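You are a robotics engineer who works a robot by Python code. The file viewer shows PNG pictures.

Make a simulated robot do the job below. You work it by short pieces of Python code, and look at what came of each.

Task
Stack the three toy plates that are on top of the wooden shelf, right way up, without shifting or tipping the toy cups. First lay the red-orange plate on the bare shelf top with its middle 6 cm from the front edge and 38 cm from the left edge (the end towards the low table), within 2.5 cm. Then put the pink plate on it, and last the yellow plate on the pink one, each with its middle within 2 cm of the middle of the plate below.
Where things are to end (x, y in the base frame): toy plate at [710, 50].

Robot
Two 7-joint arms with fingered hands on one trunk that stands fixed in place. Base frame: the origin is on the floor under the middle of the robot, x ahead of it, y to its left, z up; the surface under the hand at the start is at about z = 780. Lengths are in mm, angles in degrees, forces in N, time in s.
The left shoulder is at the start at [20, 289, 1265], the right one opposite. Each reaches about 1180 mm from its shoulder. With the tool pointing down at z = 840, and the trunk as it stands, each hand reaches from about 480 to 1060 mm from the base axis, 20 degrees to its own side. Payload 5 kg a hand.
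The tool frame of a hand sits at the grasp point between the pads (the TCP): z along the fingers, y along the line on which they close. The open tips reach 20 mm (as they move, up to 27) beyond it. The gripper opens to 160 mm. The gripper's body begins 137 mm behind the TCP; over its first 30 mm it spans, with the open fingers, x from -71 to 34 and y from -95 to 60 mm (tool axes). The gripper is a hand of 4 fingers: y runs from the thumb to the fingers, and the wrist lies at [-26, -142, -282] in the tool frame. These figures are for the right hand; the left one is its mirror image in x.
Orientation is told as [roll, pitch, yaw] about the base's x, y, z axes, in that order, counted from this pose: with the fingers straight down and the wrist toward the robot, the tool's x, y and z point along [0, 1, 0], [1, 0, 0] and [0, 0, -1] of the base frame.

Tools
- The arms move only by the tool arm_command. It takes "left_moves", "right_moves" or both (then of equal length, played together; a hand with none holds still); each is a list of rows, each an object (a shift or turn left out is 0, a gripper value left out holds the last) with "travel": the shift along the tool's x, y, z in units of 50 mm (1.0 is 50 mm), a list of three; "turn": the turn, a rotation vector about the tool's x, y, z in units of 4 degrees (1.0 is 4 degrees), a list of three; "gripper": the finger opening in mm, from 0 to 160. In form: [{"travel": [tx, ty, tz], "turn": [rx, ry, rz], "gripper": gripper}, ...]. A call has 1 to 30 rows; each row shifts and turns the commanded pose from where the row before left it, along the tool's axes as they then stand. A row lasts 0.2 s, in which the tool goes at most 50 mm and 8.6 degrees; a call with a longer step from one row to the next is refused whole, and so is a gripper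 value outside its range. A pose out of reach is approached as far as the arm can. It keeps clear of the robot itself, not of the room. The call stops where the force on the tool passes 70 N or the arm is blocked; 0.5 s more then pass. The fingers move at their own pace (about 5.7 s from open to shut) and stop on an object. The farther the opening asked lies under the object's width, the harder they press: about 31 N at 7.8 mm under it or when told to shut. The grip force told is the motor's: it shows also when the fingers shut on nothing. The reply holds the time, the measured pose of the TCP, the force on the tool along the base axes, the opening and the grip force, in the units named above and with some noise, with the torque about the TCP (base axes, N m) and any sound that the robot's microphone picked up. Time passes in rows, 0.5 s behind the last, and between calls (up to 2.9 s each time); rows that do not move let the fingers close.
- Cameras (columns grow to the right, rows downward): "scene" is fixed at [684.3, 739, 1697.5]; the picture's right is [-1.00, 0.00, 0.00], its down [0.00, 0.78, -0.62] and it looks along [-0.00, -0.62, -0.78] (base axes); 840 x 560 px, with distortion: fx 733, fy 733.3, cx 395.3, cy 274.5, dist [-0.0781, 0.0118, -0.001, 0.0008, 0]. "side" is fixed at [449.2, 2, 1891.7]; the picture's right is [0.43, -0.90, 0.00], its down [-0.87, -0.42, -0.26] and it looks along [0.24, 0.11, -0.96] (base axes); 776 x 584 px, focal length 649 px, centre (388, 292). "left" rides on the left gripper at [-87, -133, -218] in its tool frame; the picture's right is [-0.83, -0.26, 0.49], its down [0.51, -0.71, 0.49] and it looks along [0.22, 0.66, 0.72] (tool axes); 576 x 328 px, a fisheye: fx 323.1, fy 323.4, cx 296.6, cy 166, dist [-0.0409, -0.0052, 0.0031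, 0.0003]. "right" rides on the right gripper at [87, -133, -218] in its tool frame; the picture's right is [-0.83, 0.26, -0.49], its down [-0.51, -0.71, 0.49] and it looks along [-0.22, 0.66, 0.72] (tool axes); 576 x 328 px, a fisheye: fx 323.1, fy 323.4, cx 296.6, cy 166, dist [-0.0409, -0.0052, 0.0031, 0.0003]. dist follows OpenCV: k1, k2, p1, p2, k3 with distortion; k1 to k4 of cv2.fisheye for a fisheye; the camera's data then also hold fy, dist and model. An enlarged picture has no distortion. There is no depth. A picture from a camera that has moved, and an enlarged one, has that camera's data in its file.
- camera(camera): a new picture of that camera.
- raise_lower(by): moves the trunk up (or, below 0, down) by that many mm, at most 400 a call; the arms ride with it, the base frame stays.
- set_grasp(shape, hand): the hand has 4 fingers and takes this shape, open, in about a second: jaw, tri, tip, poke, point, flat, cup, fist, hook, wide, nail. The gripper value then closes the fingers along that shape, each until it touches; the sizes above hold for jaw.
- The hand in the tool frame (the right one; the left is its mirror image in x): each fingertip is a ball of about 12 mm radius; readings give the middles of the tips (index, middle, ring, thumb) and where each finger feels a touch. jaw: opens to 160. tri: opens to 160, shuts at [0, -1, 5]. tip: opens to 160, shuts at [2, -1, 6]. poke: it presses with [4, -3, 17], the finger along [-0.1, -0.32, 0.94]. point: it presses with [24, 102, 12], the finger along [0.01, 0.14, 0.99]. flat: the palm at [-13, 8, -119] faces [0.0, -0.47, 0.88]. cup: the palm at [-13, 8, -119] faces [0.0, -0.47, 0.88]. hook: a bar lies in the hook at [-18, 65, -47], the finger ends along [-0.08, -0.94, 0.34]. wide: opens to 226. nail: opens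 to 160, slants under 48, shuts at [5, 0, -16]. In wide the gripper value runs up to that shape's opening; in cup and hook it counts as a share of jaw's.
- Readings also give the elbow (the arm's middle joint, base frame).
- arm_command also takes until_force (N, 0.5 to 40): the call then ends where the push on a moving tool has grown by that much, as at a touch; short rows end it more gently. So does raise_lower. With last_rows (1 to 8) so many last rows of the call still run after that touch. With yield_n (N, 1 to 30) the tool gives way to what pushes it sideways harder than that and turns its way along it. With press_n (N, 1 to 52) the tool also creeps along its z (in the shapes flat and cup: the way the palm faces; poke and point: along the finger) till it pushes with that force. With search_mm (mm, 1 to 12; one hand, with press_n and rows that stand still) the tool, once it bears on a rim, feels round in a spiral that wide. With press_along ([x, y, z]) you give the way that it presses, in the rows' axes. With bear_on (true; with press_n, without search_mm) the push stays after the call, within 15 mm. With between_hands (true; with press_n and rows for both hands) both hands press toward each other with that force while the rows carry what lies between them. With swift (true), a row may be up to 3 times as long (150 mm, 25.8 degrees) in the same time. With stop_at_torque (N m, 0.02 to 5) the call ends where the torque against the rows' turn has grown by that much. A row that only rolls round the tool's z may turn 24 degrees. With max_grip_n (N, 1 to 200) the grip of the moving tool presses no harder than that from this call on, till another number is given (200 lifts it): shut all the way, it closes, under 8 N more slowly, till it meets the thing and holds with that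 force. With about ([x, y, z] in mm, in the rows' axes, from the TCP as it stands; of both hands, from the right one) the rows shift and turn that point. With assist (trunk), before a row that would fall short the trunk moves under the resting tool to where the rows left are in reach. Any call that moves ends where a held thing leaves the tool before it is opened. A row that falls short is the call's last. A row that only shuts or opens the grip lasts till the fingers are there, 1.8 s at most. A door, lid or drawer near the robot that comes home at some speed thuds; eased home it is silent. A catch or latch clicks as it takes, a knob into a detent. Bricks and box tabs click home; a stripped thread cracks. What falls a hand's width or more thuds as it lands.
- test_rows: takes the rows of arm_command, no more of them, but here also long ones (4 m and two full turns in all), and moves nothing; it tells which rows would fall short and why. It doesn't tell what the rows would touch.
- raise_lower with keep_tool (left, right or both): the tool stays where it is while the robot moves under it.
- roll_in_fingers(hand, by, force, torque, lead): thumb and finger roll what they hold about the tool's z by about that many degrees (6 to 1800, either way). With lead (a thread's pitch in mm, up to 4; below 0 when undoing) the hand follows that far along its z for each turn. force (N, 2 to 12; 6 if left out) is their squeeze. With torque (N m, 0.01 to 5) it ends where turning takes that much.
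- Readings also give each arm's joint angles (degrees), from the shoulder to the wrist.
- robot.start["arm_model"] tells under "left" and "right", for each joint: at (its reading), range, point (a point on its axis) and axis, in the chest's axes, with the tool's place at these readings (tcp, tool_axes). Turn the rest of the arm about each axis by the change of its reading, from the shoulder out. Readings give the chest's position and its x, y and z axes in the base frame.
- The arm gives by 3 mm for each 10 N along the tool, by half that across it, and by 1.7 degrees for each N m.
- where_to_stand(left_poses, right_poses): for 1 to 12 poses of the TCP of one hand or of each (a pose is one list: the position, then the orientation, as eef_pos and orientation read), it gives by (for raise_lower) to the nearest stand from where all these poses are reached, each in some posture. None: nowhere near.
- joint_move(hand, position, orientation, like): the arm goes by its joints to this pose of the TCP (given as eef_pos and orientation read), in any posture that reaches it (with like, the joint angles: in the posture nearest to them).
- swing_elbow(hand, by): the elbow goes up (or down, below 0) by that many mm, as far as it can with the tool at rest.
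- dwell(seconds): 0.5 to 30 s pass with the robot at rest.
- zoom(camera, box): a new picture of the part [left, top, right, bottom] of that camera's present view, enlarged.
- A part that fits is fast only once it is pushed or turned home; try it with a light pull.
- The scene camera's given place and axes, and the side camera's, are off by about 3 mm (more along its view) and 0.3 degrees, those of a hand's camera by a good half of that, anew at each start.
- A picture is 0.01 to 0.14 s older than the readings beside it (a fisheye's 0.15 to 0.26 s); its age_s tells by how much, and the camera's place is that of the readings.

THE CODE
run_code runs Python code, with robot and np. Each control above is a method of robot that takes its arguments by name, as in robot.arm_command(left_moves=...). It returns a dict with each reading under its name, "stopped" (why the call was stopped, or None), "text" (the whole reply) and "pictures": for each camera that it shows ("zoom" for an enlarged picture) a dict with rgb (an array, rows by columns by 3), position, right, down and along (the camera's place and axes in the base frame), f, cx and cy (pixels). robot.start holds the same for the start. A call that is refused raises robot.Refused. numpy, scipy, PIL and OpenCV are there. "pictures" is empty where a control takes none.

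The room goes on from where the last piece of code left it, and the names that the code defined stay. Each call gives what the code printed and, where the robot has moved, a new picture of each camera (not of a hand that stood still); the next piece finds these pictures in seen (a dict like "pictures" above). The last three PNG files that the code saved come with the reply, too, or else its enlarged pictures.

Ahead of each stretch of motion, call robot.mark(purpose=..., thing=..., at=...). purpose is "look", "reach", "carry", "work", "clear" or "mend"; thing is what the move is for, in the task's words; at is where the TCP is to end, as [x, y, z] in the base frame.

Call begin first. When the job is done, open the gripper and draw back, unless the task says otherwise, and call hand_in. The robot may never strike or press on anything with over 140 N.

Request:
begin()

```text
The code runs in /workdir/runs/start0.
time: 0.0
left_eef_pos: [620.1, 552.4, 1026.1]
left_orientation: [0.0, 0.1, 0.1]
left_ft_force: [-0.1, 0.2, -0.3]
left_torque: [0.02, -0.01, 0.01]
left_grip_width: 159.7
left_grip_force: 0.0
left_shape: jaw
left_fingertips: [[-11.1, 91.4, 4.6], [19.3, 91.2, 5.6], [47.7, 92.8, 0.2], [0.2, -92.5, 2.9]]
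left_joint angles: [161.2, 34.3, -17.5, 112.7, -31.9, -5.5, -6.3]
left_elbow: [166.8, 549.4, 1598.2]
right_eef_pos: [744.3, -137.5, 1009.5]
right_orientation: [-0.1, 0.2, 0.0]
right_ft_force: [0.3, 0.1, 0.5]
right_torque: [0.03, 0.02, 0.01]
right_grip_width: 159.4
right_grip_force: 0.0
right_shape: jaw
right_fingertips: [[11.1, 91.2, 5.1], [-19.3, 92.0, 6.5], [-47.9, 93.4, -0.2], [0.3, -92.8, 3.1]]
right_joint angles: [143.8, -15.8, 2.4, 103.6, 45.2, -3.1, -29.3]
right_elbow: [303.7, -166.3, 1590.0]
trunk travel left (down, up): [-267.0, 423.0]
chest position: [9.7, 3.4, 1265.1]
chest axes: [[1.0, -0.0002, -0.007], [0.0002, 1.0, -0.0031], [0.007, 0.0031, 1.0]]
at 0 s; pictures: scene, right, left, side
```

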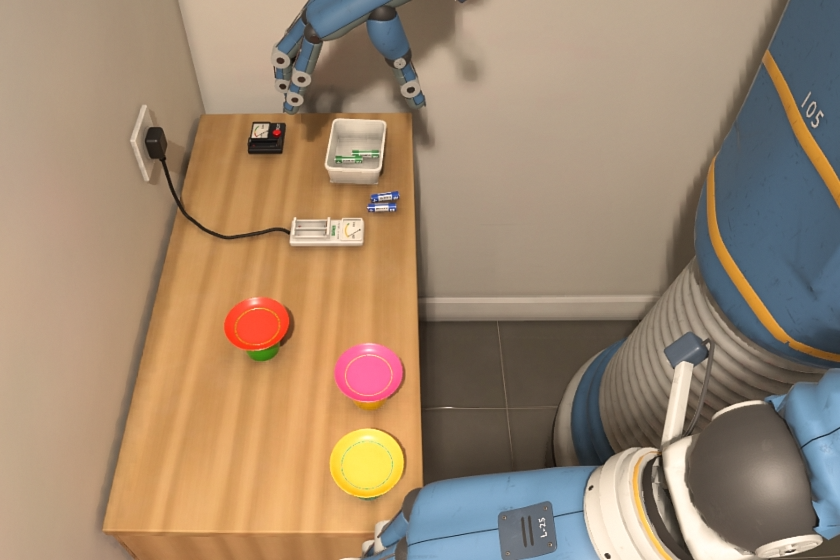

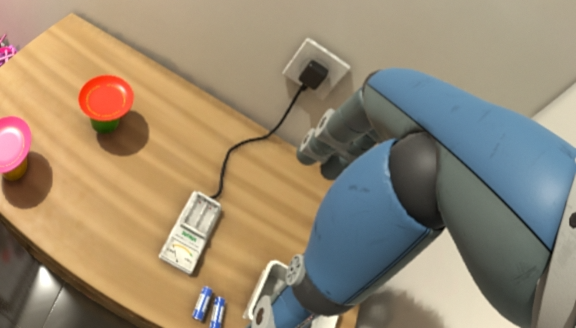

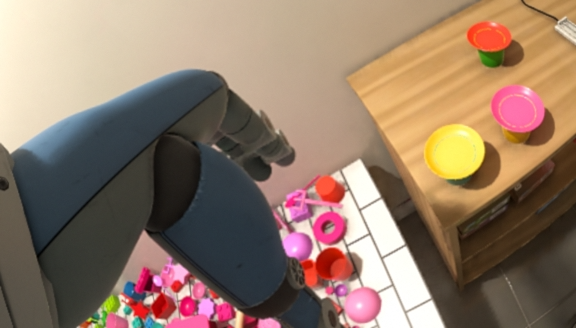

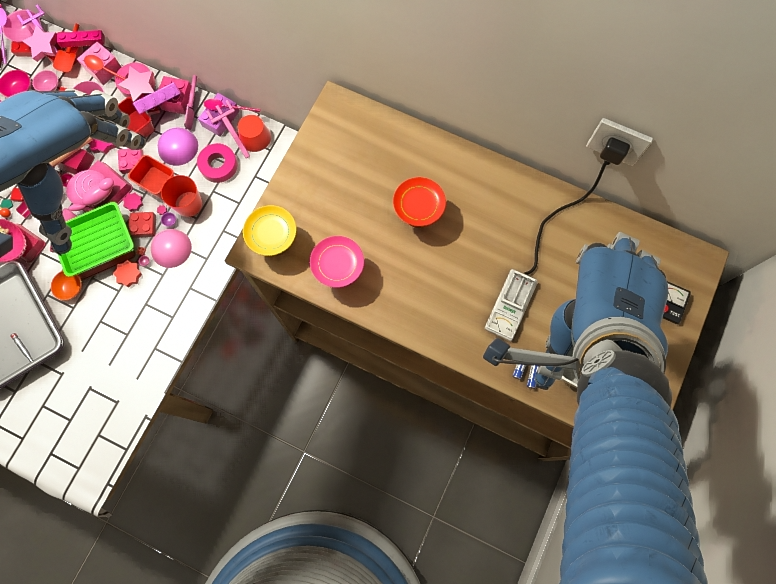

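```python
from PIL import Image
import cv2
print(robot.start.keys())
print(robot.start['arm_model'])
for k,v in robot.start['pictures'].items():
    print(k,{a:b for a,b in v.items() if a!='rgb'})
Z={}
Z['s1']=robot.zoom(camera='scene',box=[200,270,440,510])['pictures']['zoom']
Z['d1']=robot.zoom(camera='side',box=[220,140,480,340])['pictures']['zoom']
Z['l1']=robot.zoom(camera='left',box=[396,0,576,210])['pictures']['zoom']
for k,v in Z.items():
    print(k,v['rgb'].shape,{a:b for a,b in v.items() if a!='rgb'})
```

```text
dict_keys(['stopped', 'text', 'time', 'left_eef_pos', 'left_orientation', 'left_ft_force', 'left_torque', 'left_grip_width', 'left_grip_force', 'left_shape', 'left_fingertips', 'left_joint angles', 'left_elbow', 'right_eef_pos', 'right_orientation', 'right_ft_force', 'right_torque', 'right_grip_width', 'right_grip_force', 'right_shape', 'right_fingertips', 'right_joint angles', 'right_elbow', 'trunk travel left (down, up)', 'chest position', 'chest axes', 'pictures', 'arm_model'])
{'left': {'at': [161.22, 34.32, -17.54, 112.7, -31.86, -5.52, -6.27], 'range': [[-66.0, 170.0], [-23.0, 147.0], [-147.0, 147.0], [2.0, 144.0], [-164.0, 164.0], [-115.0, 115.0], [-172.0, 172.0]], 'point': [[11.1, 204.3, 1.7], [11.1, 285.1, 1.9], [46.1, 360.5, 107.3], [157.1, 544.9, 337.2], [267.2, 568.0, 259.9], [459.5, 572.0, 55.4], [493.2, 572.3, 11.9]], 'axis': [[0.0, -1.0, -0.0031], [-0.949, -0.001, 0.3153], [-0.2604, -0.5614, -0.7855], [-0.4555, 0.7888, -0.4127], [-0.6849, -0.0143, 0.7285], [0.0867, -0.9943, 0.062], [-0.6121, -0.0041, 0.7908]], 'slides': [False, False, False, False, False, False, False], 'tcp': [605.6, 547.1, -224.8], 'tool_axes': [[-0.0003, 1.0, 0.0049], [0.9999, 0.0003, 0.0129], [0.0129, 0.0049, -0.9999]]}, 'right': {'at': [143.75, -15.79, 2.43, 103.6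, 45.23, -3.07, -29.32], 'range': [[-66.0, 170.0], [-23.0, 147.0], [-147.0, 147.0], [2.0, 144.0], [-164.0, 164.0], [-115.0, 115.0], [-172.0, 172.0]], 'point': [[11.1, -212.2, 0.4], [11.1, -293.0, 0.1], [86.7, -256.8, 104.9], [291.0, -170.9, 328.7], [402.1, -164.4, 249.6], [584.0, -170.6, 35.9], [617.7, -170.3, -7.6]], 'axis': [[0.0, -1.0, -0.0031], [0.8106, 0.0018, -0.5856], [0.5635, 0.2696, 0.7809], [-0.1936, 0.962, -0.1925], [0.6481, -0.0219, -0.7612], [-0.3866, -0.8707, -0.3041], [0.6121, 0.0044, -0.7908]], 'slides': [False, False, False, False, False, False, False], 'tcp': [730.1, -142.7, -244.0], 'tool_axes': [[-0.0008, 1.0, 0.0049], [0.9999, 0.0007, 0.013], [0.013, 0.0049, -0.9999]]}}
scene {'position': array([ 684.3,  739. , 1697.5]), 'right': array([-1.    ,  0.0043,  0.    ]), 'down': array([ 0.0034,  0.782 , -0.6232]), 'along': array([-0.0027, -0.6232, -0.7821]), 'f': 733.0, 'cx': 395.3, 'cy': 274.5, 'fy': 733.3, 'dist': array([-0.0781,  0.0118, -0.001 ,  0.0008,  0.    ]), 'model': 'radial', 'age_s': 0.051}
right {'position': array([ 611.7,  -48.7, 1227.1]), 'right': array([ 0.2586, -0.8339,  0.4876]), 'down': array([-0.7096, -0.5065, -0.4899]), 'along': array([ 0.6555, -0.2193, -0.7227]), 'f': 323.1, 'cx': 296.6, 'cy': 166.0, 'fy': 323.4, 'dist': array([-0.0409, -0.0052,  0.0031,  0.0003]), 'model': 'fisheye', 'age_s': 0.251}
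left {'position': array([ 487.2,  465.3, 1245.5]), 'right': array([-0.2587, -0.8347, -0.4861]), 'down': array([-0.7086,  0.506 , -0.4917]), 'along': array([ 0.6564,  0.2174, -0.7224]), 'f': 323.1, 'cx': 296.6, 'cy': 166.0, 'fy': 323.4, 'dist': array([-0.0409, -0.0052,  0.0031,  0.0003]), 'model': 'fisheye', 'age_s': 0.203}
side {'position': array([ 449.2,    2. , 1891.7]), 'right': array([ 0.4335, -0.9012,  0.    ]), 'down': array([-0.8692, -0.4181, -0.2638]), 'along': array([ 0.2377,  0.1144, -0.9646]), 'f': 649.2, 'cx': 388.0, 'cy': 292.0, 'age_s': 0.054}
s1 (564, 840, 3) {'position': array([ 684.3,  739. , 1697.5]), 'right': array([-1.    ,  0.0043,  0.    ]), 'down': array([ 0.0034,  0.782 , -0.6232]), 'along': array([-0.0027, -0.6232, -0.7821]), 'f': 1698.0, 'cx': 597.5, 'cy': 10.4, 'age_s': 0.051}
d1 (584, 776, 3) {'position': array([ 449.2,    2. , 1891.7]), 'right': array([ 0.4335, -0.9012,  0.    ]), 'down': array([-0.8692, -0.4181, -0.2638]), 'along': array([ 0.2377,  0.1144, -0.9646]), 'f': 1895.5, 'cx': 499.0, 'cy': 443.8, 'age_s': 0.054}
l1 (576, 576, 3) {'position': array([ 487.2,  465.3, 1245.5]), 'right': array([-0.2587, -0.8347, -0.4861]), 'down': array([-0.7086,  0.506 , -0.4917]), 'along': array([ 0.6564,  0.2174, -0.7224]), 'f': 481.3, 'cx': -154.8, 'cy': 456.8, 'age_s': 0.203}
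at 0 s; pictures: 002_zoom.png, 003_zoom.png, 004_zoom.png
```

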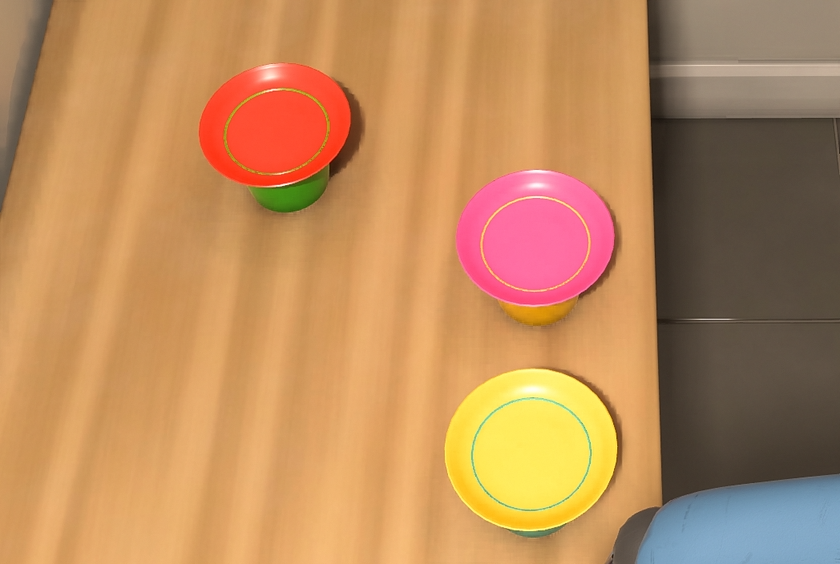

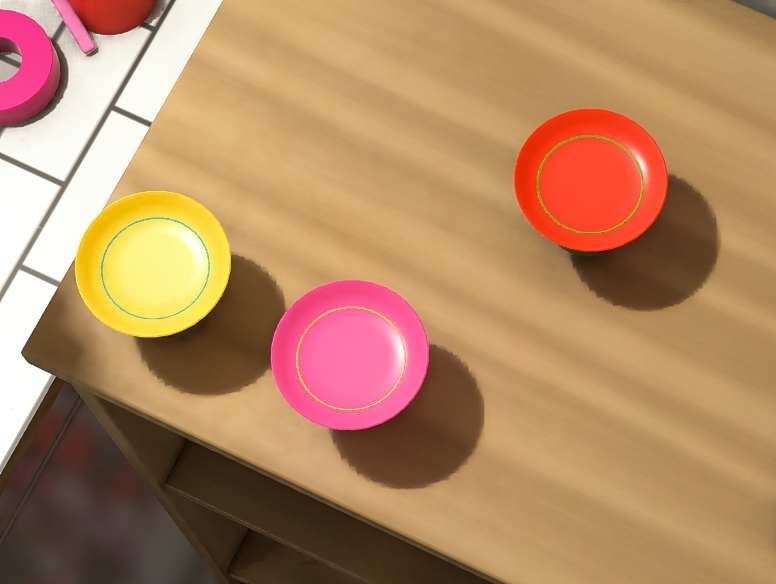

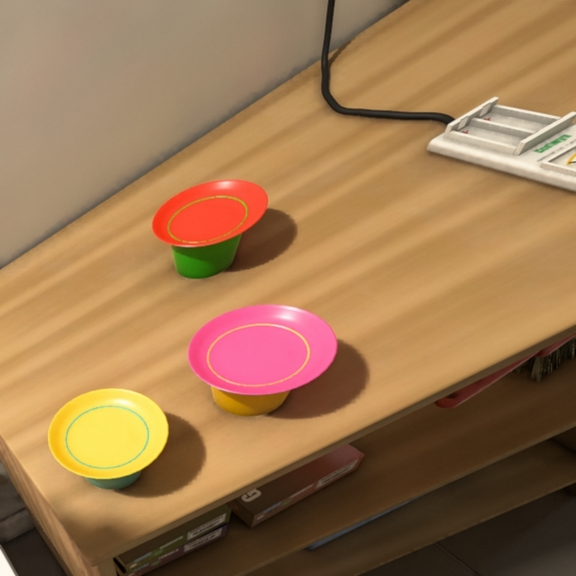

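```python
def ray(p,u,v):
    if p.get('model')=='radial':
        K=np.array([[p['f'],0,p['cx']],[0,p['fy'],p['cy']],[0,0,1.]])
        x,y=cv2.undistortPoints(np.array([[[u,v]]],float),K,np.array(p['dist']))[0,0]
    elif p.get('model')=='fisheye':
        K=np.array([[p['f'],0,p['cx']],[0,p['fy'],p['cy']],[0,0,1.]])
        x,y=cv2.fisheye.undistortPoints(np.array([[[u,v]]],float),K,np.array(p['dist']))[0,0]
    else:
        x=(u-p['cx'])/p['f'];y=(v-p['cy'])/p['f']
    d=np.array(p['right'])*x+np.array(p['down'])*y+np.array(p['along'])
    return np.array(p['position'],float),d/np.linalg.norm(d)
def onz(p,u,v,z):
    o,d=ray(p,u,v);return o+d*(z-o[2])/d[2]
def proj(p,P):
    P=np.atleast_2d(np.array(P,float))-p['position']
    c=np.stack([P@p['right'],P@p['down'],P@p['along']],1)
    if p.get('model')=='radial':
        K=np.array([[p['f'],0,p['cx']],[0,p['fy'],p['cy']],[0,0,1.]])
        return cv2.projectPoints(c,np.zeros(3),np.zeros(3),K,np.array(p['dist']))[0][:,0]
    if p.get('model')=='fisheye':
        K=np.array([[p['f'],0,p['cx']],[0,p['fy'],p['cy']],[0,0,1.]])
        return cv2.fisheye.projectPoints(c[:,None],np.zeros(3),np.zeros(3),K,np.array(p['dist']))[0][:,0]
    return np.stack([c[:,0]/c[:,2]*p['f']+p['cx'],c[:,1]/c[:,2]*p['f']+p['cy']],1)
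def tri(*obs):
    A=np.zeros((3,3));b=np.zeros(3);rs=[ray(*o) for o in obs]
    for o,d in rs:
        M=np.eye(3)-np.outer(d,d);A+=M;b+=M@o
    P=np.linalg.solve(A,b)
    return P,[round(float(np.linalg.norm(np.cross(P-o,d))),1) for o,d in rs]
S=robot.start['pictures']
print('corner back-left',tri((S['scene'],103,530),(S['side'],328,81),(S['left'],346,77),(S['right'],72,12)))
print('front-left',tri((S['side'],225,262),(S['left'],441,229)))
print('back right',tri((S['scene'],201,115),(S['side'],728,252)))
for uv in [(412,114),(422,480),(103,530),(370,533)]: print(onz(S['scene'],*uv,780))
for uv in [(225,262),(328,81),(728,252),(570,428)]: print(onz(S['side'],*uv,780))
cs={'red':((257,325),(420,202),(489,38),(106,98)),'pink':((369,374),(337,262),(518,108),None),'yellow':((367,463),(270,230),(455,152),None)}
for n,c in cs.items():
    for cam,uv in zip(['scene','side','left','right'],c):
        if uv is None: continue
        w,h={'scene':(70,47),'side':(65,49),'left':(60,45),'right':(60,45)}[cam]
        W,H=S[cam]['rgb'].shape[1::-1]
        Z[n,cam]=robot.zoom(camera=cam,box=[max(0,uv[0]-w),max(0,uv[1]-h+3),min(W,uv[0]+w),min(H,uv[1]+h+3)])['pictures']['zoom']
for n in cs:
    ims=[cv2.resize(Z[n,c]['rgb'],None,fx=500/Z[n,c]['rgb'].shape[0],fy=500/Z[n,c]['rgb'].shape[0]) for c in ['scene','side','left'] ]
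    Image.fromarray(np.hstack(ims)).save(f'{n}.png')
```

```text
corner back-left (array([1054.17658522,  423.73418994,  786.82487409]), [1.9, 2.4, 1.4, 1.0])
front-left (array([651.06665691, 426.63240684, 772.35706119]), [3.4, 3.4])
back right (array([1056.34734828, -386.00971934,  784.25200887]), [1.7, 1.7])
[ 646.95326036 -391.08840876  780.        ]
[647.57205937 353.66179797 780.        ]
[1056.05818725  423.23873574  780.        ]
[714.90772437 424.13044573 780.        ]
[646.49316945 422.20110879 780.        ]
[1056.54316851  423.9551905   780.        ]
[1056.76426668 -386.97276951  780.        ]
[ 642.29342061 -244.17010738  780.        ]
at 0 s; pictures: red.png, pink.png, yellow.png
```

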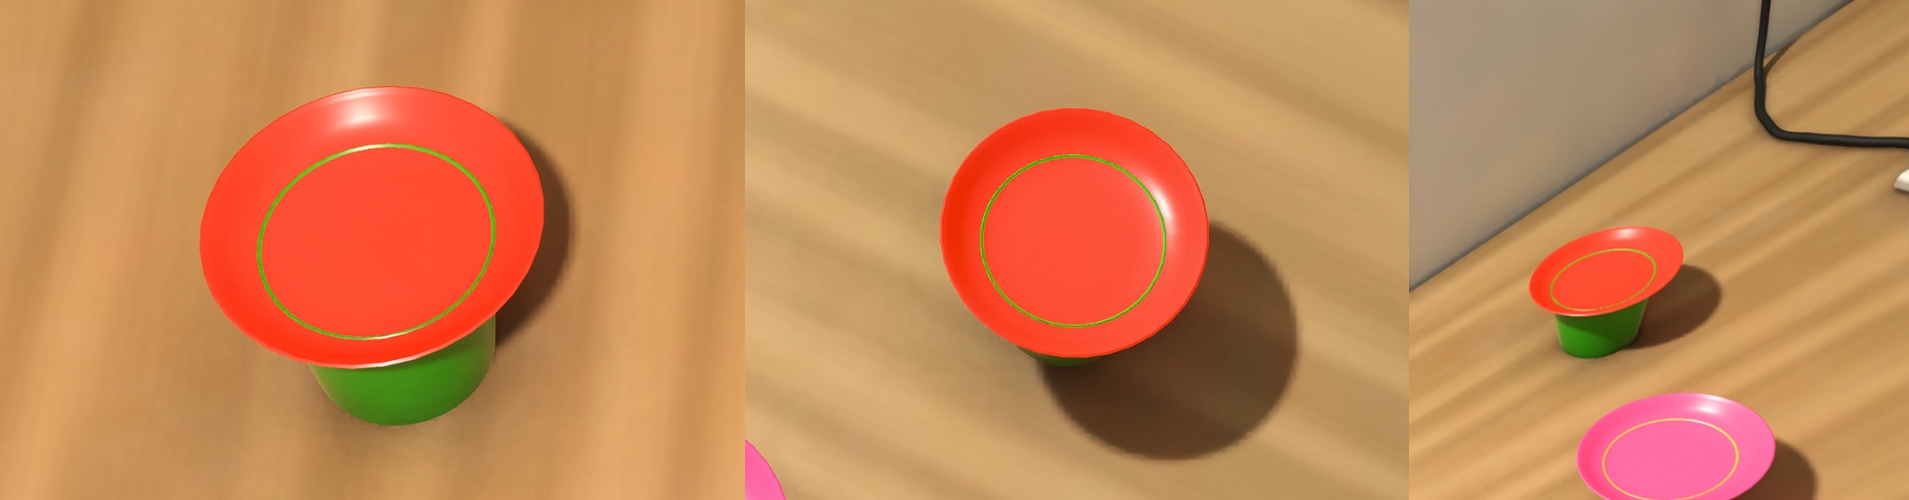

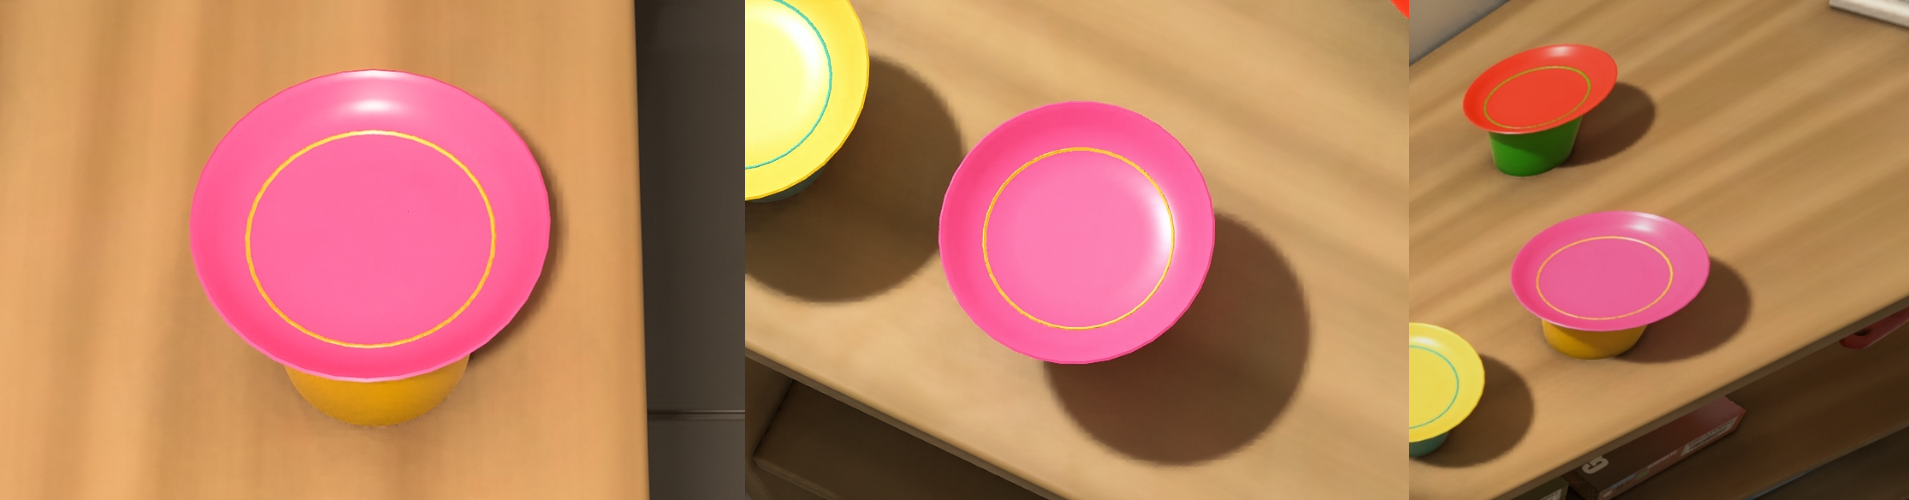

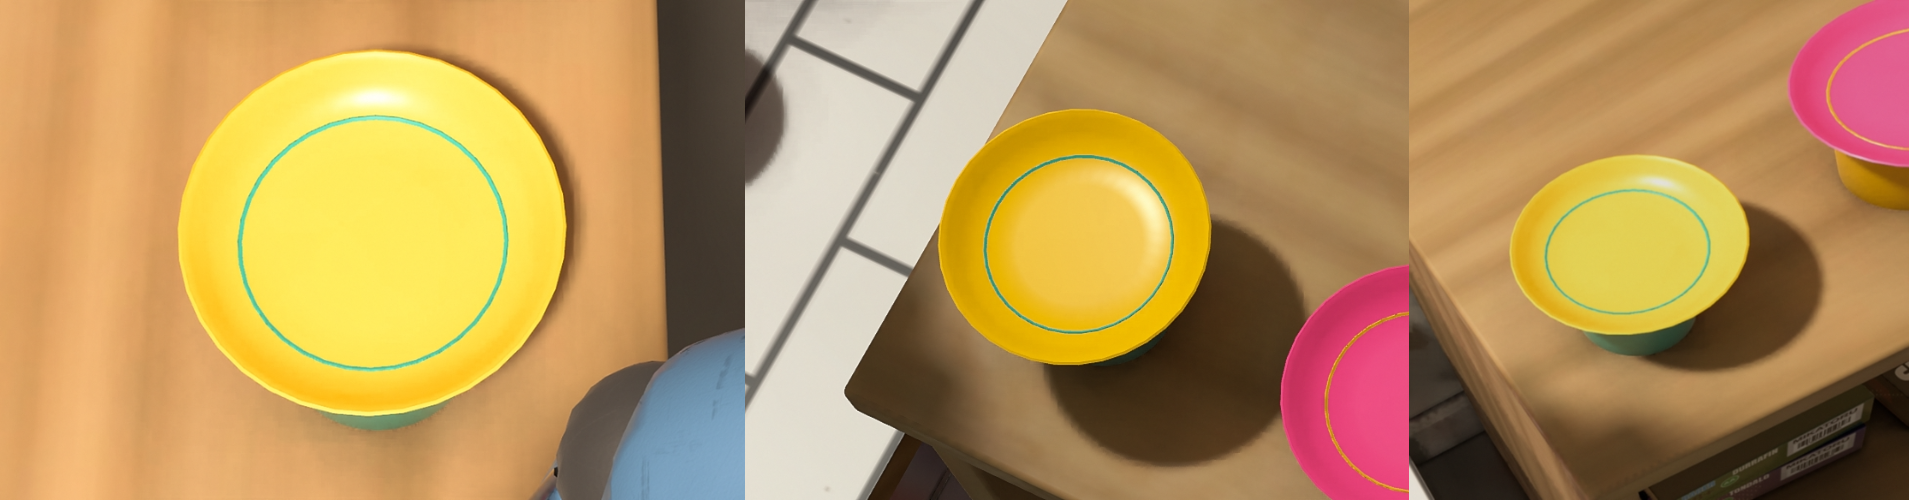

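```python
from scipy.optimize import least_squares
from scipy.ndimage import map_coordinates, gaussian_filter
C0={}
for n,c in cs.items():
    C0[n]=tri(*[(S[cam],*uv) for cam,uv in zip(['scene','side','left','right'],c) if uv])
    print(n,C0[n])
def circ(c,r,n=90):
    t=np.linspace(0,2*np.pi,n,endpoint=False)
    return np.array(c)+r*np.stack([np.cos(t),np.sin(t),0*t],1)
def edges(p,c,r0,r1,n=90):
    lab=cv2.cvtColor(p['rgb'],cv2.COLOR_RGB2LAB).astype(float)
    lab=np.stack([gaussian_filter(lab[...,i],1) for i in range(3)],-1)
    rs=np.linspace(r0,r1,80)
    UV=np.stack([proj(p,circ(c,r,n)) for r in rs],1)
    val=np.stack([map_coordinates(lab[...,i],[UV[...,1],UV[...,0]],order=1,mode='nearest') for i in range(3)],-1)
    g=np.linalg.norm(val[:,2:]-val[:,:-2],axis=-1)
    k=g.argmax(1)+1
    return UV[np.arange(n),k]
def fitc(obs,c,r,z=None):
    rays=[[ray(p,*uv) for uv in E] for p,E in obs]
    O=np.array([o for R in rays for o,d in R]);D=np.array([d for R in rays for o,d in R])
    def res(x):
        zz=x[2] if z is None else z
        P=O+D*((zz-O[:,2])/D[:,2])[:,None]
        return np.hypot(P[:,0]-x[0],P[:,1]-x[1])-x[3]
    s=least_squares(res,[*c,r],loss='cauchy',f_scale=0.7)
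    if z is not None: s.x[2]=z
    return s.x.round(1),round(float(np.median(abs(s.fun))),2)
RIM={}
for n in cs:
    obs=[]
    for cam in ['scene','side','left','right']:
        if (n,cam) in Z:
            obs.append((Z[n,cam],edges(Z[n,cam],C0[n][0],40,56)))
    f=fitc(obs,C0[n][0],46);RIM[n]=f[0];print(n,f)
    for o in obs: print('   ',fitc([o],C0[n][0],46,z=f[0][2]))
    obs=[]
    for cam in ['scene','side','left','right']:
        if (n,cam) in Z:
            obs.append((Z[n,cam],edges(Z[n,cam],C0[n][0]-[0,0,6],24,37)))
    f=fitc(obs,C0[n][0],30);print(' ring',f)
```

```text
red (array([877.96221038, 148.83907303, 842.59231794]), [0.2, 2.2, 0.9, 1.8])
pink (array([718.05759492, 227.6812763 , 843.11519263]), [1.5, 0.6, 1.5])
yellow (array([718.40756916, 357.19100015, 842.42276289]), [0.5, 1.0, 0.5])
red (array([877.6, 148.8, 847.8,  45.9]), 0.39)
    (array([877.8, 148.9, 847.8,  45.9]), 0.07)
    (array([876.9, 147.4, 847.8,  45.7]), 0.05)
    (array([877.7, 148.8, 847.8,  45.9]), 0.16)
    (array([876.4, 150.1, 847.8,  45.4]), 0.08)
 ring (array([877.8, 148.6, 838.4,  31.4]), 0.55)
pink (array([718.4, 227.5, 846.1,  45.9]), 0.17)
    (array([718.4, 227.7, 846.1,  45.9]), 0.09)
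    (array([718. , 227.4, 846.1,  45.8]), 0.06)
    (array([718.9, 227.5, 846.1,  46. ]), 0.07)
 ring (array([718.7, 227.9, 837.7,  31.5]), 0.22)
yellow (array([718.2, 357.3, 845.6,  45.9]), 0.15)
    (array([718.1, 357.3, 845.6,  45.8]), 0.08)
    (array([718. , 357.1, 845.6,  45.8]), 0.08)
    (array([718.6, 357.4, 845.6,  46. ]), 0.1)
 ring (array([718. , 356.6, 837.7,  31.8]), 0.21)
at 0 s; pictures: none, as the robot has not moved
```

```python
Z['h']=robot.zoom(camera='scene',box=[250,0,450,130])['pictures']['zoom']
Z['hl']=robot.zoom(camera='side',box=[0,70,200,270])['pictures']['zoom']
Z['c']=robot.zoom(camera='scene',box=[80,480,200,560])['pictures']['zoom']
print(robot.where_to_stand(left_poses=[[877.6,148.8,855,0,0,0],[709,47,800,0,0,0],[718,227,855,0,0,0],[718,357,855,0,0,0]]))
```

```text
{'stopped': None, 'text': 'by: 0.0', 'by': 0.0, 'pictures': {}}
at 0 s; pictures: scene, side, 015_zoom.png, 016_zoom.png, 017_zoom.png
```

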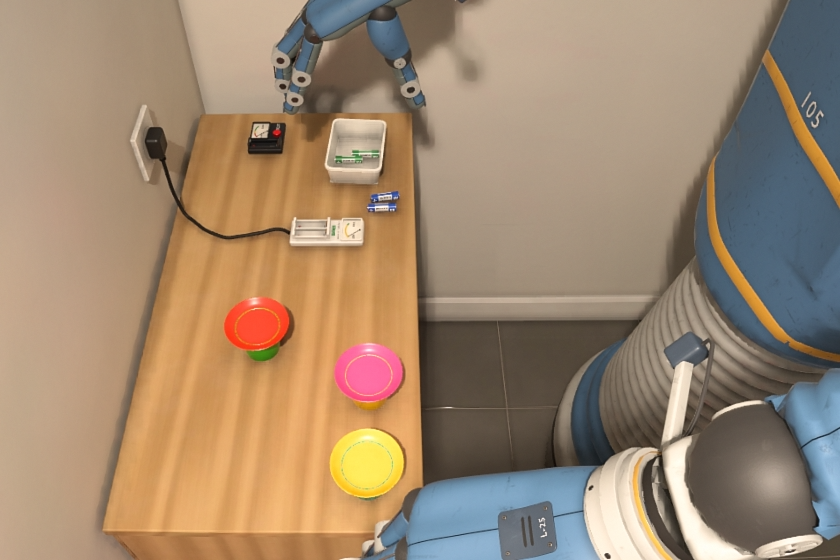

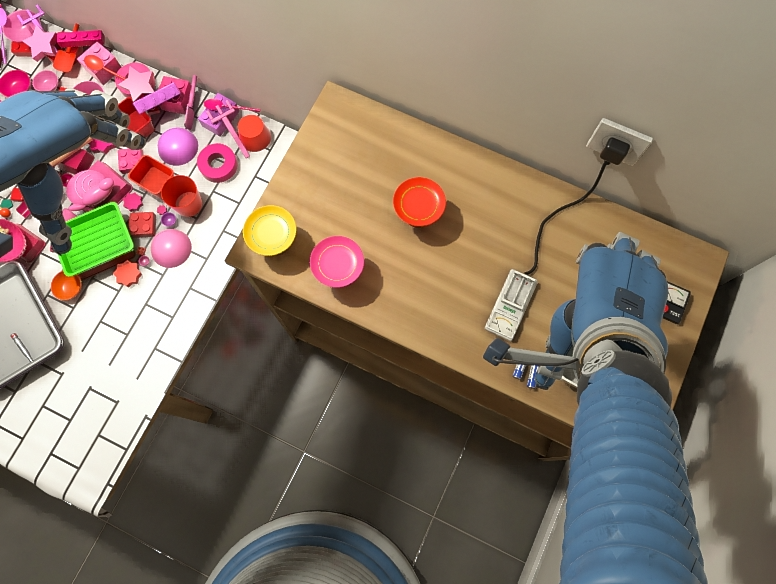

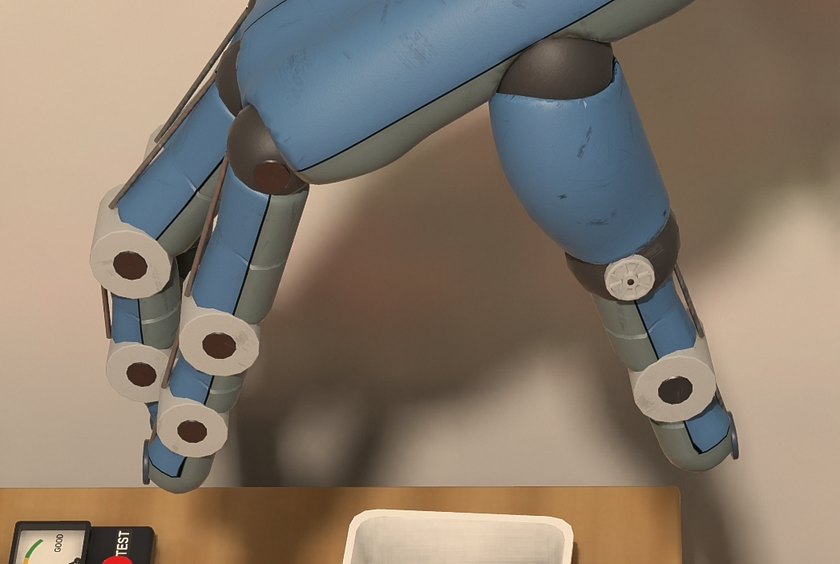

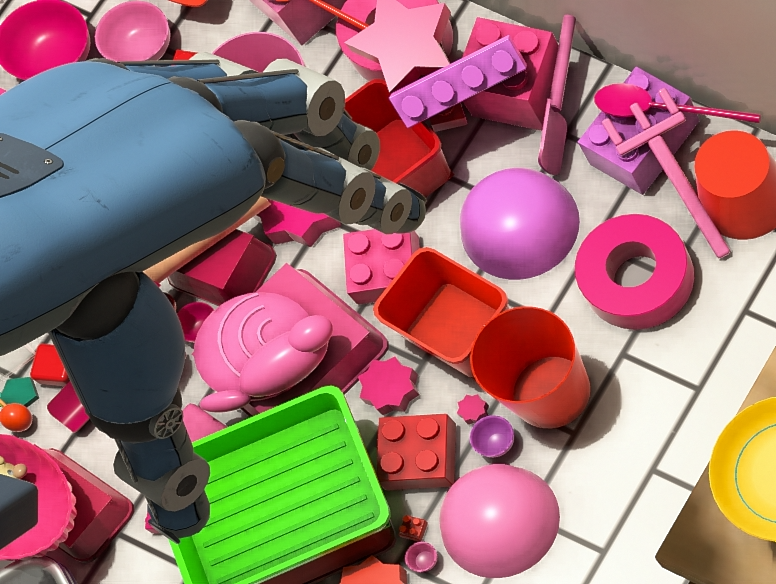

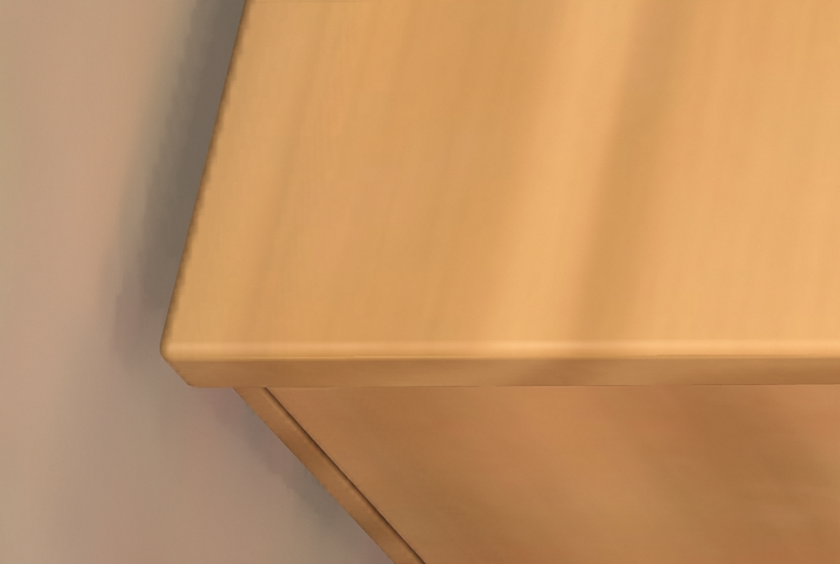

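```python
from scipy.spatial.transform import Rotation as Rot
R0=np.array([[0,1,0],[1,0,0],[0,0,-1.]]).T
def Rof(o): return Rot.from_euler('xyz',o,degrees=True).as_matrix()@R0
def show(r):
    print('stopped:',r['stopped'])
    for l in r['text'].split('\n'):
        if not l.startswith('right') and not l.startswith('chest axes'): print(l)
def tips(r): return np.array(r['left_eef_pos'])+np.array(r['left_fingertips'])@Rof(r['left_orientation']).T
def rows_from(P,R=R0,grip=None):
    rows=[]
    for i in range(1,len(P)):
        row={'travel':[float(x) for x in R.T@(P[i]-P[i-1])/50]}
        if grip is not None: row['gripper']=float(grip)
        rows.append(row)
    return rows
def bez(ctrl,n):
    from math import comb
    ctrl=np.array(ctrl,float);k=len(ctrl)-1
    t=np.linspace(0,1,400)[:,None]
    B=sum(comb(k,i)*t**i*(1-t)**(k-i)*ctrl[i] for i in range(k+1))
    s=np.r_[0,np.cumsum(np.linalg.norm(np.diff(B,axis=0),axis=1))]
    u=(1-np.cos(np.linspace(0,np.pi,n+1)))/2*s[-1]
    return np.stack([np.interp(u,s,B[:,j]) for j in range(3)],1)
robot.mark(purpose='reach',thing='red-orange plate',at=[878,149,853])
r=robot.set_grasp(shape='tri',hand='left');show(r)
p0=np.array(r['left_eef_pos'])
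P=bez([p0,[860,175,1000],[877.6,148.8,960],[877.6,148.8,890]],18)
print(robot.test_rows(left_moves=rows_from(P,grip=112))['text'])
print(robot.test_rows(left_moves=rows_from(np.array([p0,[877.6,148.8,900],[877.6,148.8,853],[877.6,148.8,890],[780,60,890],[709,47,870],[709,47,797],[709,47,900],[718,227,900],[718,227,853]])))['text'])
```

```text
stopped: None
time: 0.9
left_eef_pos: [620.1, 552.5, 1026.1]
left_orientation: [0.0, 0.1, 0.2]
left_ft_force: [-0.1, -0.9, 0.0]
left_torque: [-0.05, -0.01, -0.03]
left_grip_width: 157.9
left_grip_force: 0.1
left_shape: tri
left_fingertips: [[-15.5, 90.6, 5.2], [16.2, 92.1, 5.2], [44.6, -10.7, -84.0], [0.2, -92.5, 2.9]]
left_joint angles: [161.2, 34.3, -17.5, 112.6, -31.8, -5.6, -6.2]
left_elbow: [169.0, 550.2, 1597.2]
trunk travel left (down, up): [-267.0, 423.0]
chest position: [9.5, 3.4, 1265.1]
every row is in reach
left fingertips at the last pose, as now bent (base frame): [[967.0, 134.0, 888.0], [968.0, 165.0, 887.0], [865.0, 194.0, 977.0], [783.0, 149.0, 890.0]]
every row is in reach
left fingertips at the last pose, as now bent (base frame): [[808.0, 212.0, 851.0], [809.0, 243.0, 850.0], [706.0, 272.0, 940.0], [624.0, 227.0, 853.0]]
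at 1 s; pictures: scene, side
```

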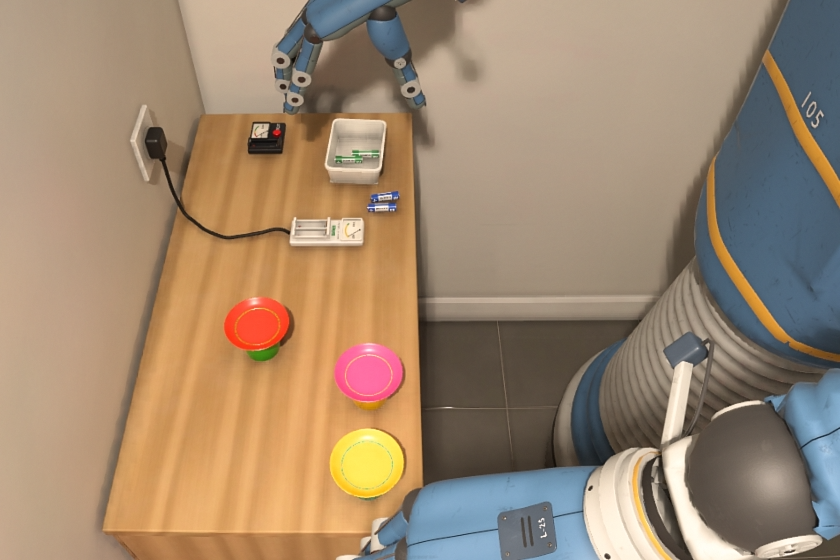

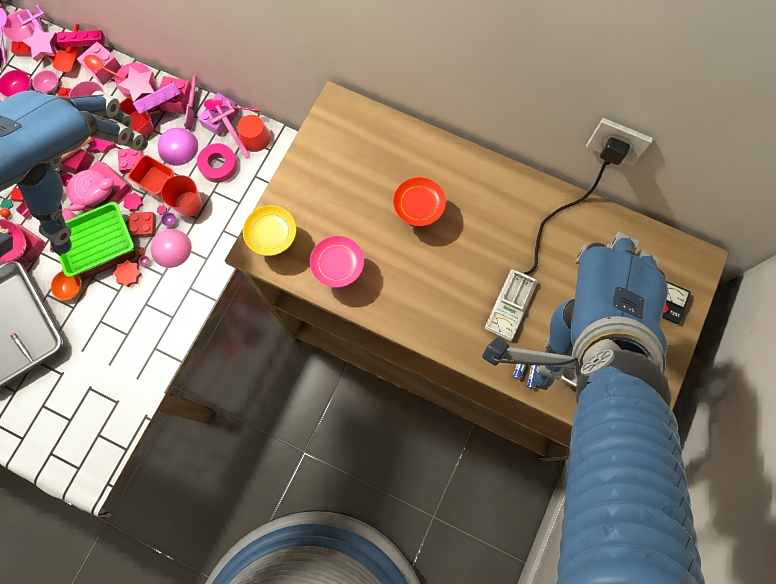

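```python
p0=np.array(r['left_eef_pos'])
P=bez([p0,[860,175,1000],[876.5,148.8,960],[876.5,148.8,885]],18)
r=robot.arm_command(left_moves=rows_from(P,grip=108));show(r)
print(tips(r))
```

```text
stopped: None
time: 5.8
left_eef_pos: [874.9, 149.3, 886.6]
left_orientation: [0.0, 0.1, 0.1]
left_ft_force: [-0.3, 0.3, -0.9]
left_torque: [0.04, -0.01, 0.0]
left_grip_width: 107.9
left_grip_force: 0.0
left_shape: tri
left_fingertips: [[-15.2, 65.6, 5.4], [14.9, 66.1, 5.9], [45.6, -11.0, -86.5], [-0.3, -68.0, 5.2]]
left_joint angles: [120.0, -11.9, -0.7, 76.8, -7.3, -6.0, 19.3]
left_elbow: [416.6, 195.8, 1453.0]
left joints allow a turn about the tool's z of: [80.0, -10.0]
trunk travel left (down, up): [-267.0, 423.0]
chest position: [11.1, -0.5, 1264.6]
[[940.5169044  134.21450007 881.08551468]
 [940.96349583 164.31532536 880.58464278]
 [863.97141721 194.88099546 973.11906687]
 [806.89165504 148.88130247 881.51869025]]
at 6 s; pictures: scene, left, side
```

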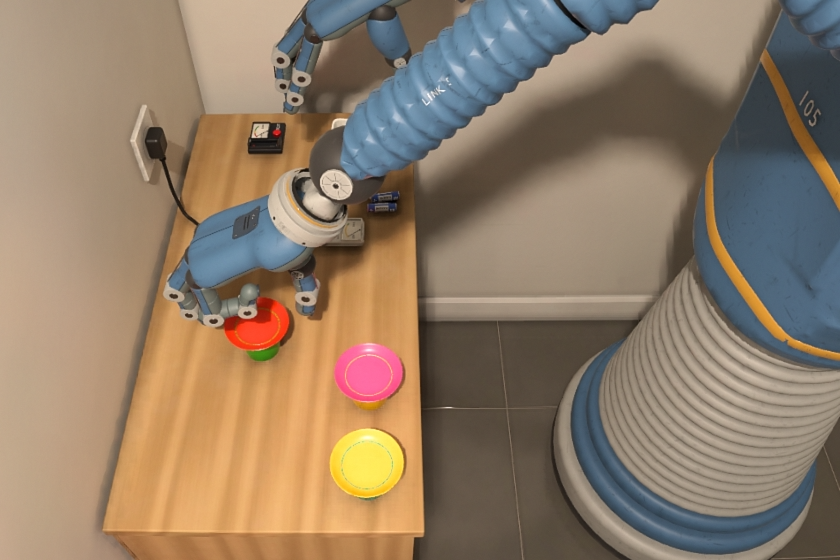

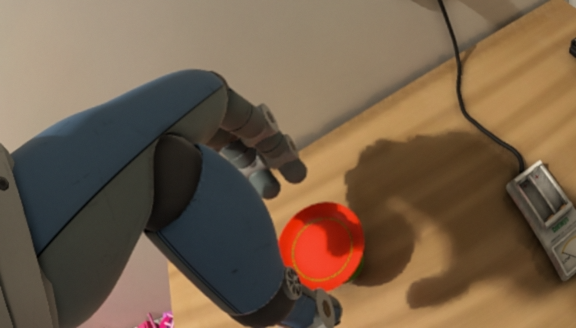

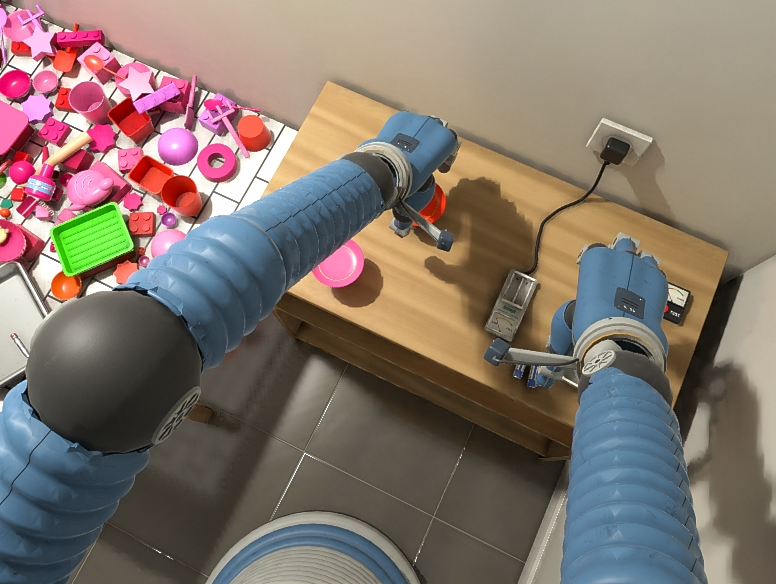

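```python
def zoomat(cam,P,w,h):
    p=robot.camera(camera=cam)['pictures'][cam]
    u,v=proj(p,P)[0];H,W=p['rgb'].shape[:2]
    return robot.zoom(camera=cam,box=[int(max(0,u-w)),int(max(0,v-h)),int(min(W,u+w)),int(min(H,v+h))])['pictures']['zoom']
def overlay(p,r,circles=()):
    im=p['rgb'].copy()
    for t in tips(r):
        u,v=proj(p,t)[0];d=(t-p['position'])@p['along']
        cv2.circle(im,(int(round(u)),int(round(v))),int(round(12*p['f']/d)),(0,255,255),1)
        cv2.circle(im,(int(round(u)),int(round(v))),2,(0,255,255),-1)
    for c in circles:
        for u,v in proj(p,circ(c[:3],c[3])): cv2.circle(im,(int(round(u)),int(round(v))),1,(0,0,255),-1)
    return im
c=RIM['red']
a=zoomat('scene',c[:3]+[0,0,15],78,52);b=zoomat('left',c[:3]+[0,0,15],110,100);d=zoomat('right',c[:3]+[0,0,15],70,60)
for i,p in enumerate([a,b,d]): Image.fromarray(overlay(p,r,[c])).save(f'o{i}.png')
obs=[(p,edges(p,c[:3],41,51)) for p in [Z['red','scene'],Z['red','side'],Z['red','left'],Z['red','right'],b]]
print(fitc(obs,c[:3],46),fitc([obs[2],obs[4]],c[:3],46),fitc([obs[4]],c[:3],46,z=846),fitc([obs[4]],c[:3],46,z=848))
print(robot.camera(camera='left')['text'])
```

```text
(array([877.7, 148.3, 847.1,  45.9]), 0.66) (array([880.6, 146.3, 844.6,  46.1]), 0.52) (array([875.6, 146.9, 846. ,  45.3]), 0.34) (array([874.6, 146.3, 848. ,  45. ]), 0.34)
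taken
at 6 s; pictures: o0.png, o1.png, o2.png
```

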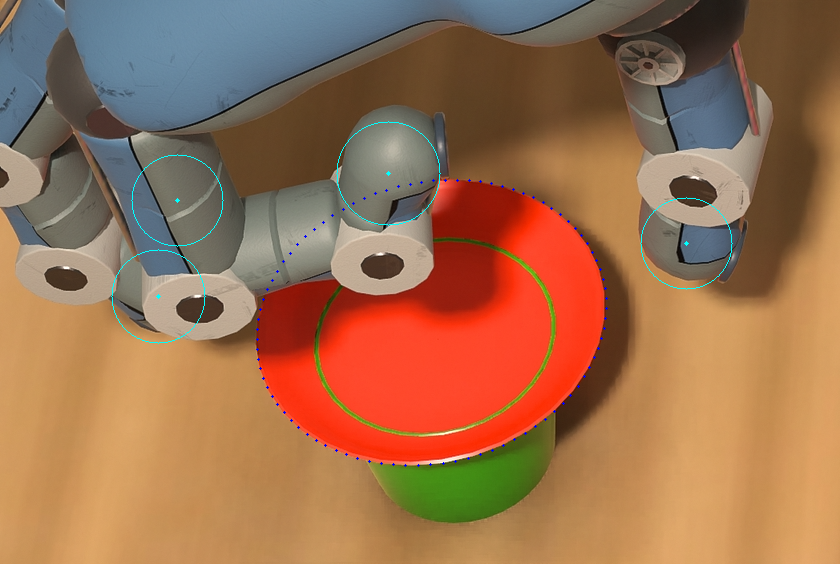

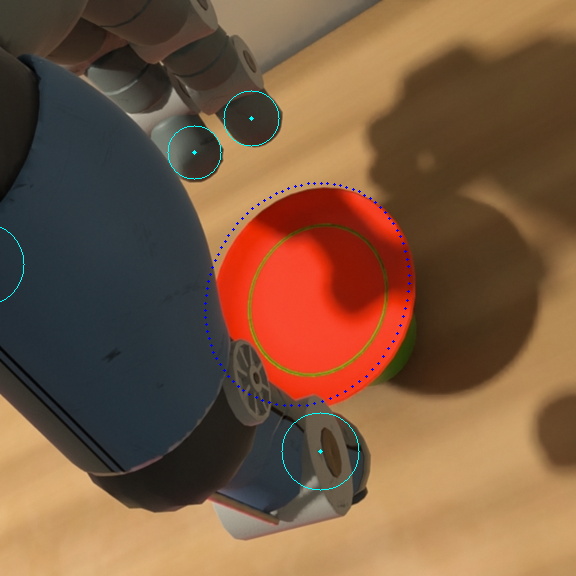

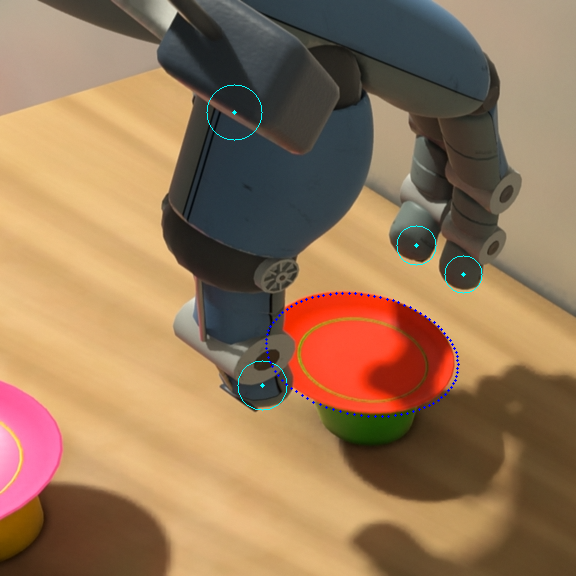

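```python
def go(ctrl,n,grip=None,**kw):
    global r
    p0=np.array(r['left_eef_pos'])
    P=bez([p0]+list(ctrl),n)
    r=robot.arm_command(left_moves=rows_from(P,R=Rof(r['left_orientation']),grip=grip),**kw);show(r);print(tips(r).round(1))
def look(c,cams=('scene','left','right'),ov=True):
    out={}
    for cam in cams:
        w,h={'scene':(78,52),'left':(110,100),'right':(60,55),'side':(65,49)}[cam]
        p=zoomat(cam,np.array(c[:3]),w,h);out[cam]=p
        Image.fromarray(overlay(p,r,[c]) if ov else p['rgb']).save(f'o_{cam}.png')
    return out
go([[877.2,148.3,870],[877.2,148.3,851.5]],6,grip=102)
L=look(RIM['red'])
```

```text
stopped: None
time: 7.3
left_eef_pos: [878.6, 147.3, 851.9]
left_orientation: [0.0, 0.2, 0.1]
left_ft_force: [-0.8, -0.6, 0.1]
left_torque: [-0.01, 0.0, -0.01]
left_grip_width: 101.0
left_grip_force: 0.0
left_shape: tri
left_fingertips: [[-15.8, 62.8, 6.1], [15.0, 62.6, 6.6], [45.6, -11.0, -86.5], [-0.5, -63.8, 4.6]]
left_joint angles: [116.3, -12.4, -1.7, 74.6, -7.0, -4.6, 19.6]
left_elbow: [427.6, 192.9, 1428.1]
left joints allow a turn about the tool's z of: [70.0, -10.0]
trunk travel left (down, up): [-267.0, 423.0]
chest position: [11.3, -0.5, 1264.6]
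[[941.4 131.6 845.6]
 [941.2 162.4 845.1]
 [867.8 192.9 938.4]
 [814.8 146.7 847.5]]
at 7 s; pictures: scene, left, side, o_scene.png, o_left.png, o_right.png
```

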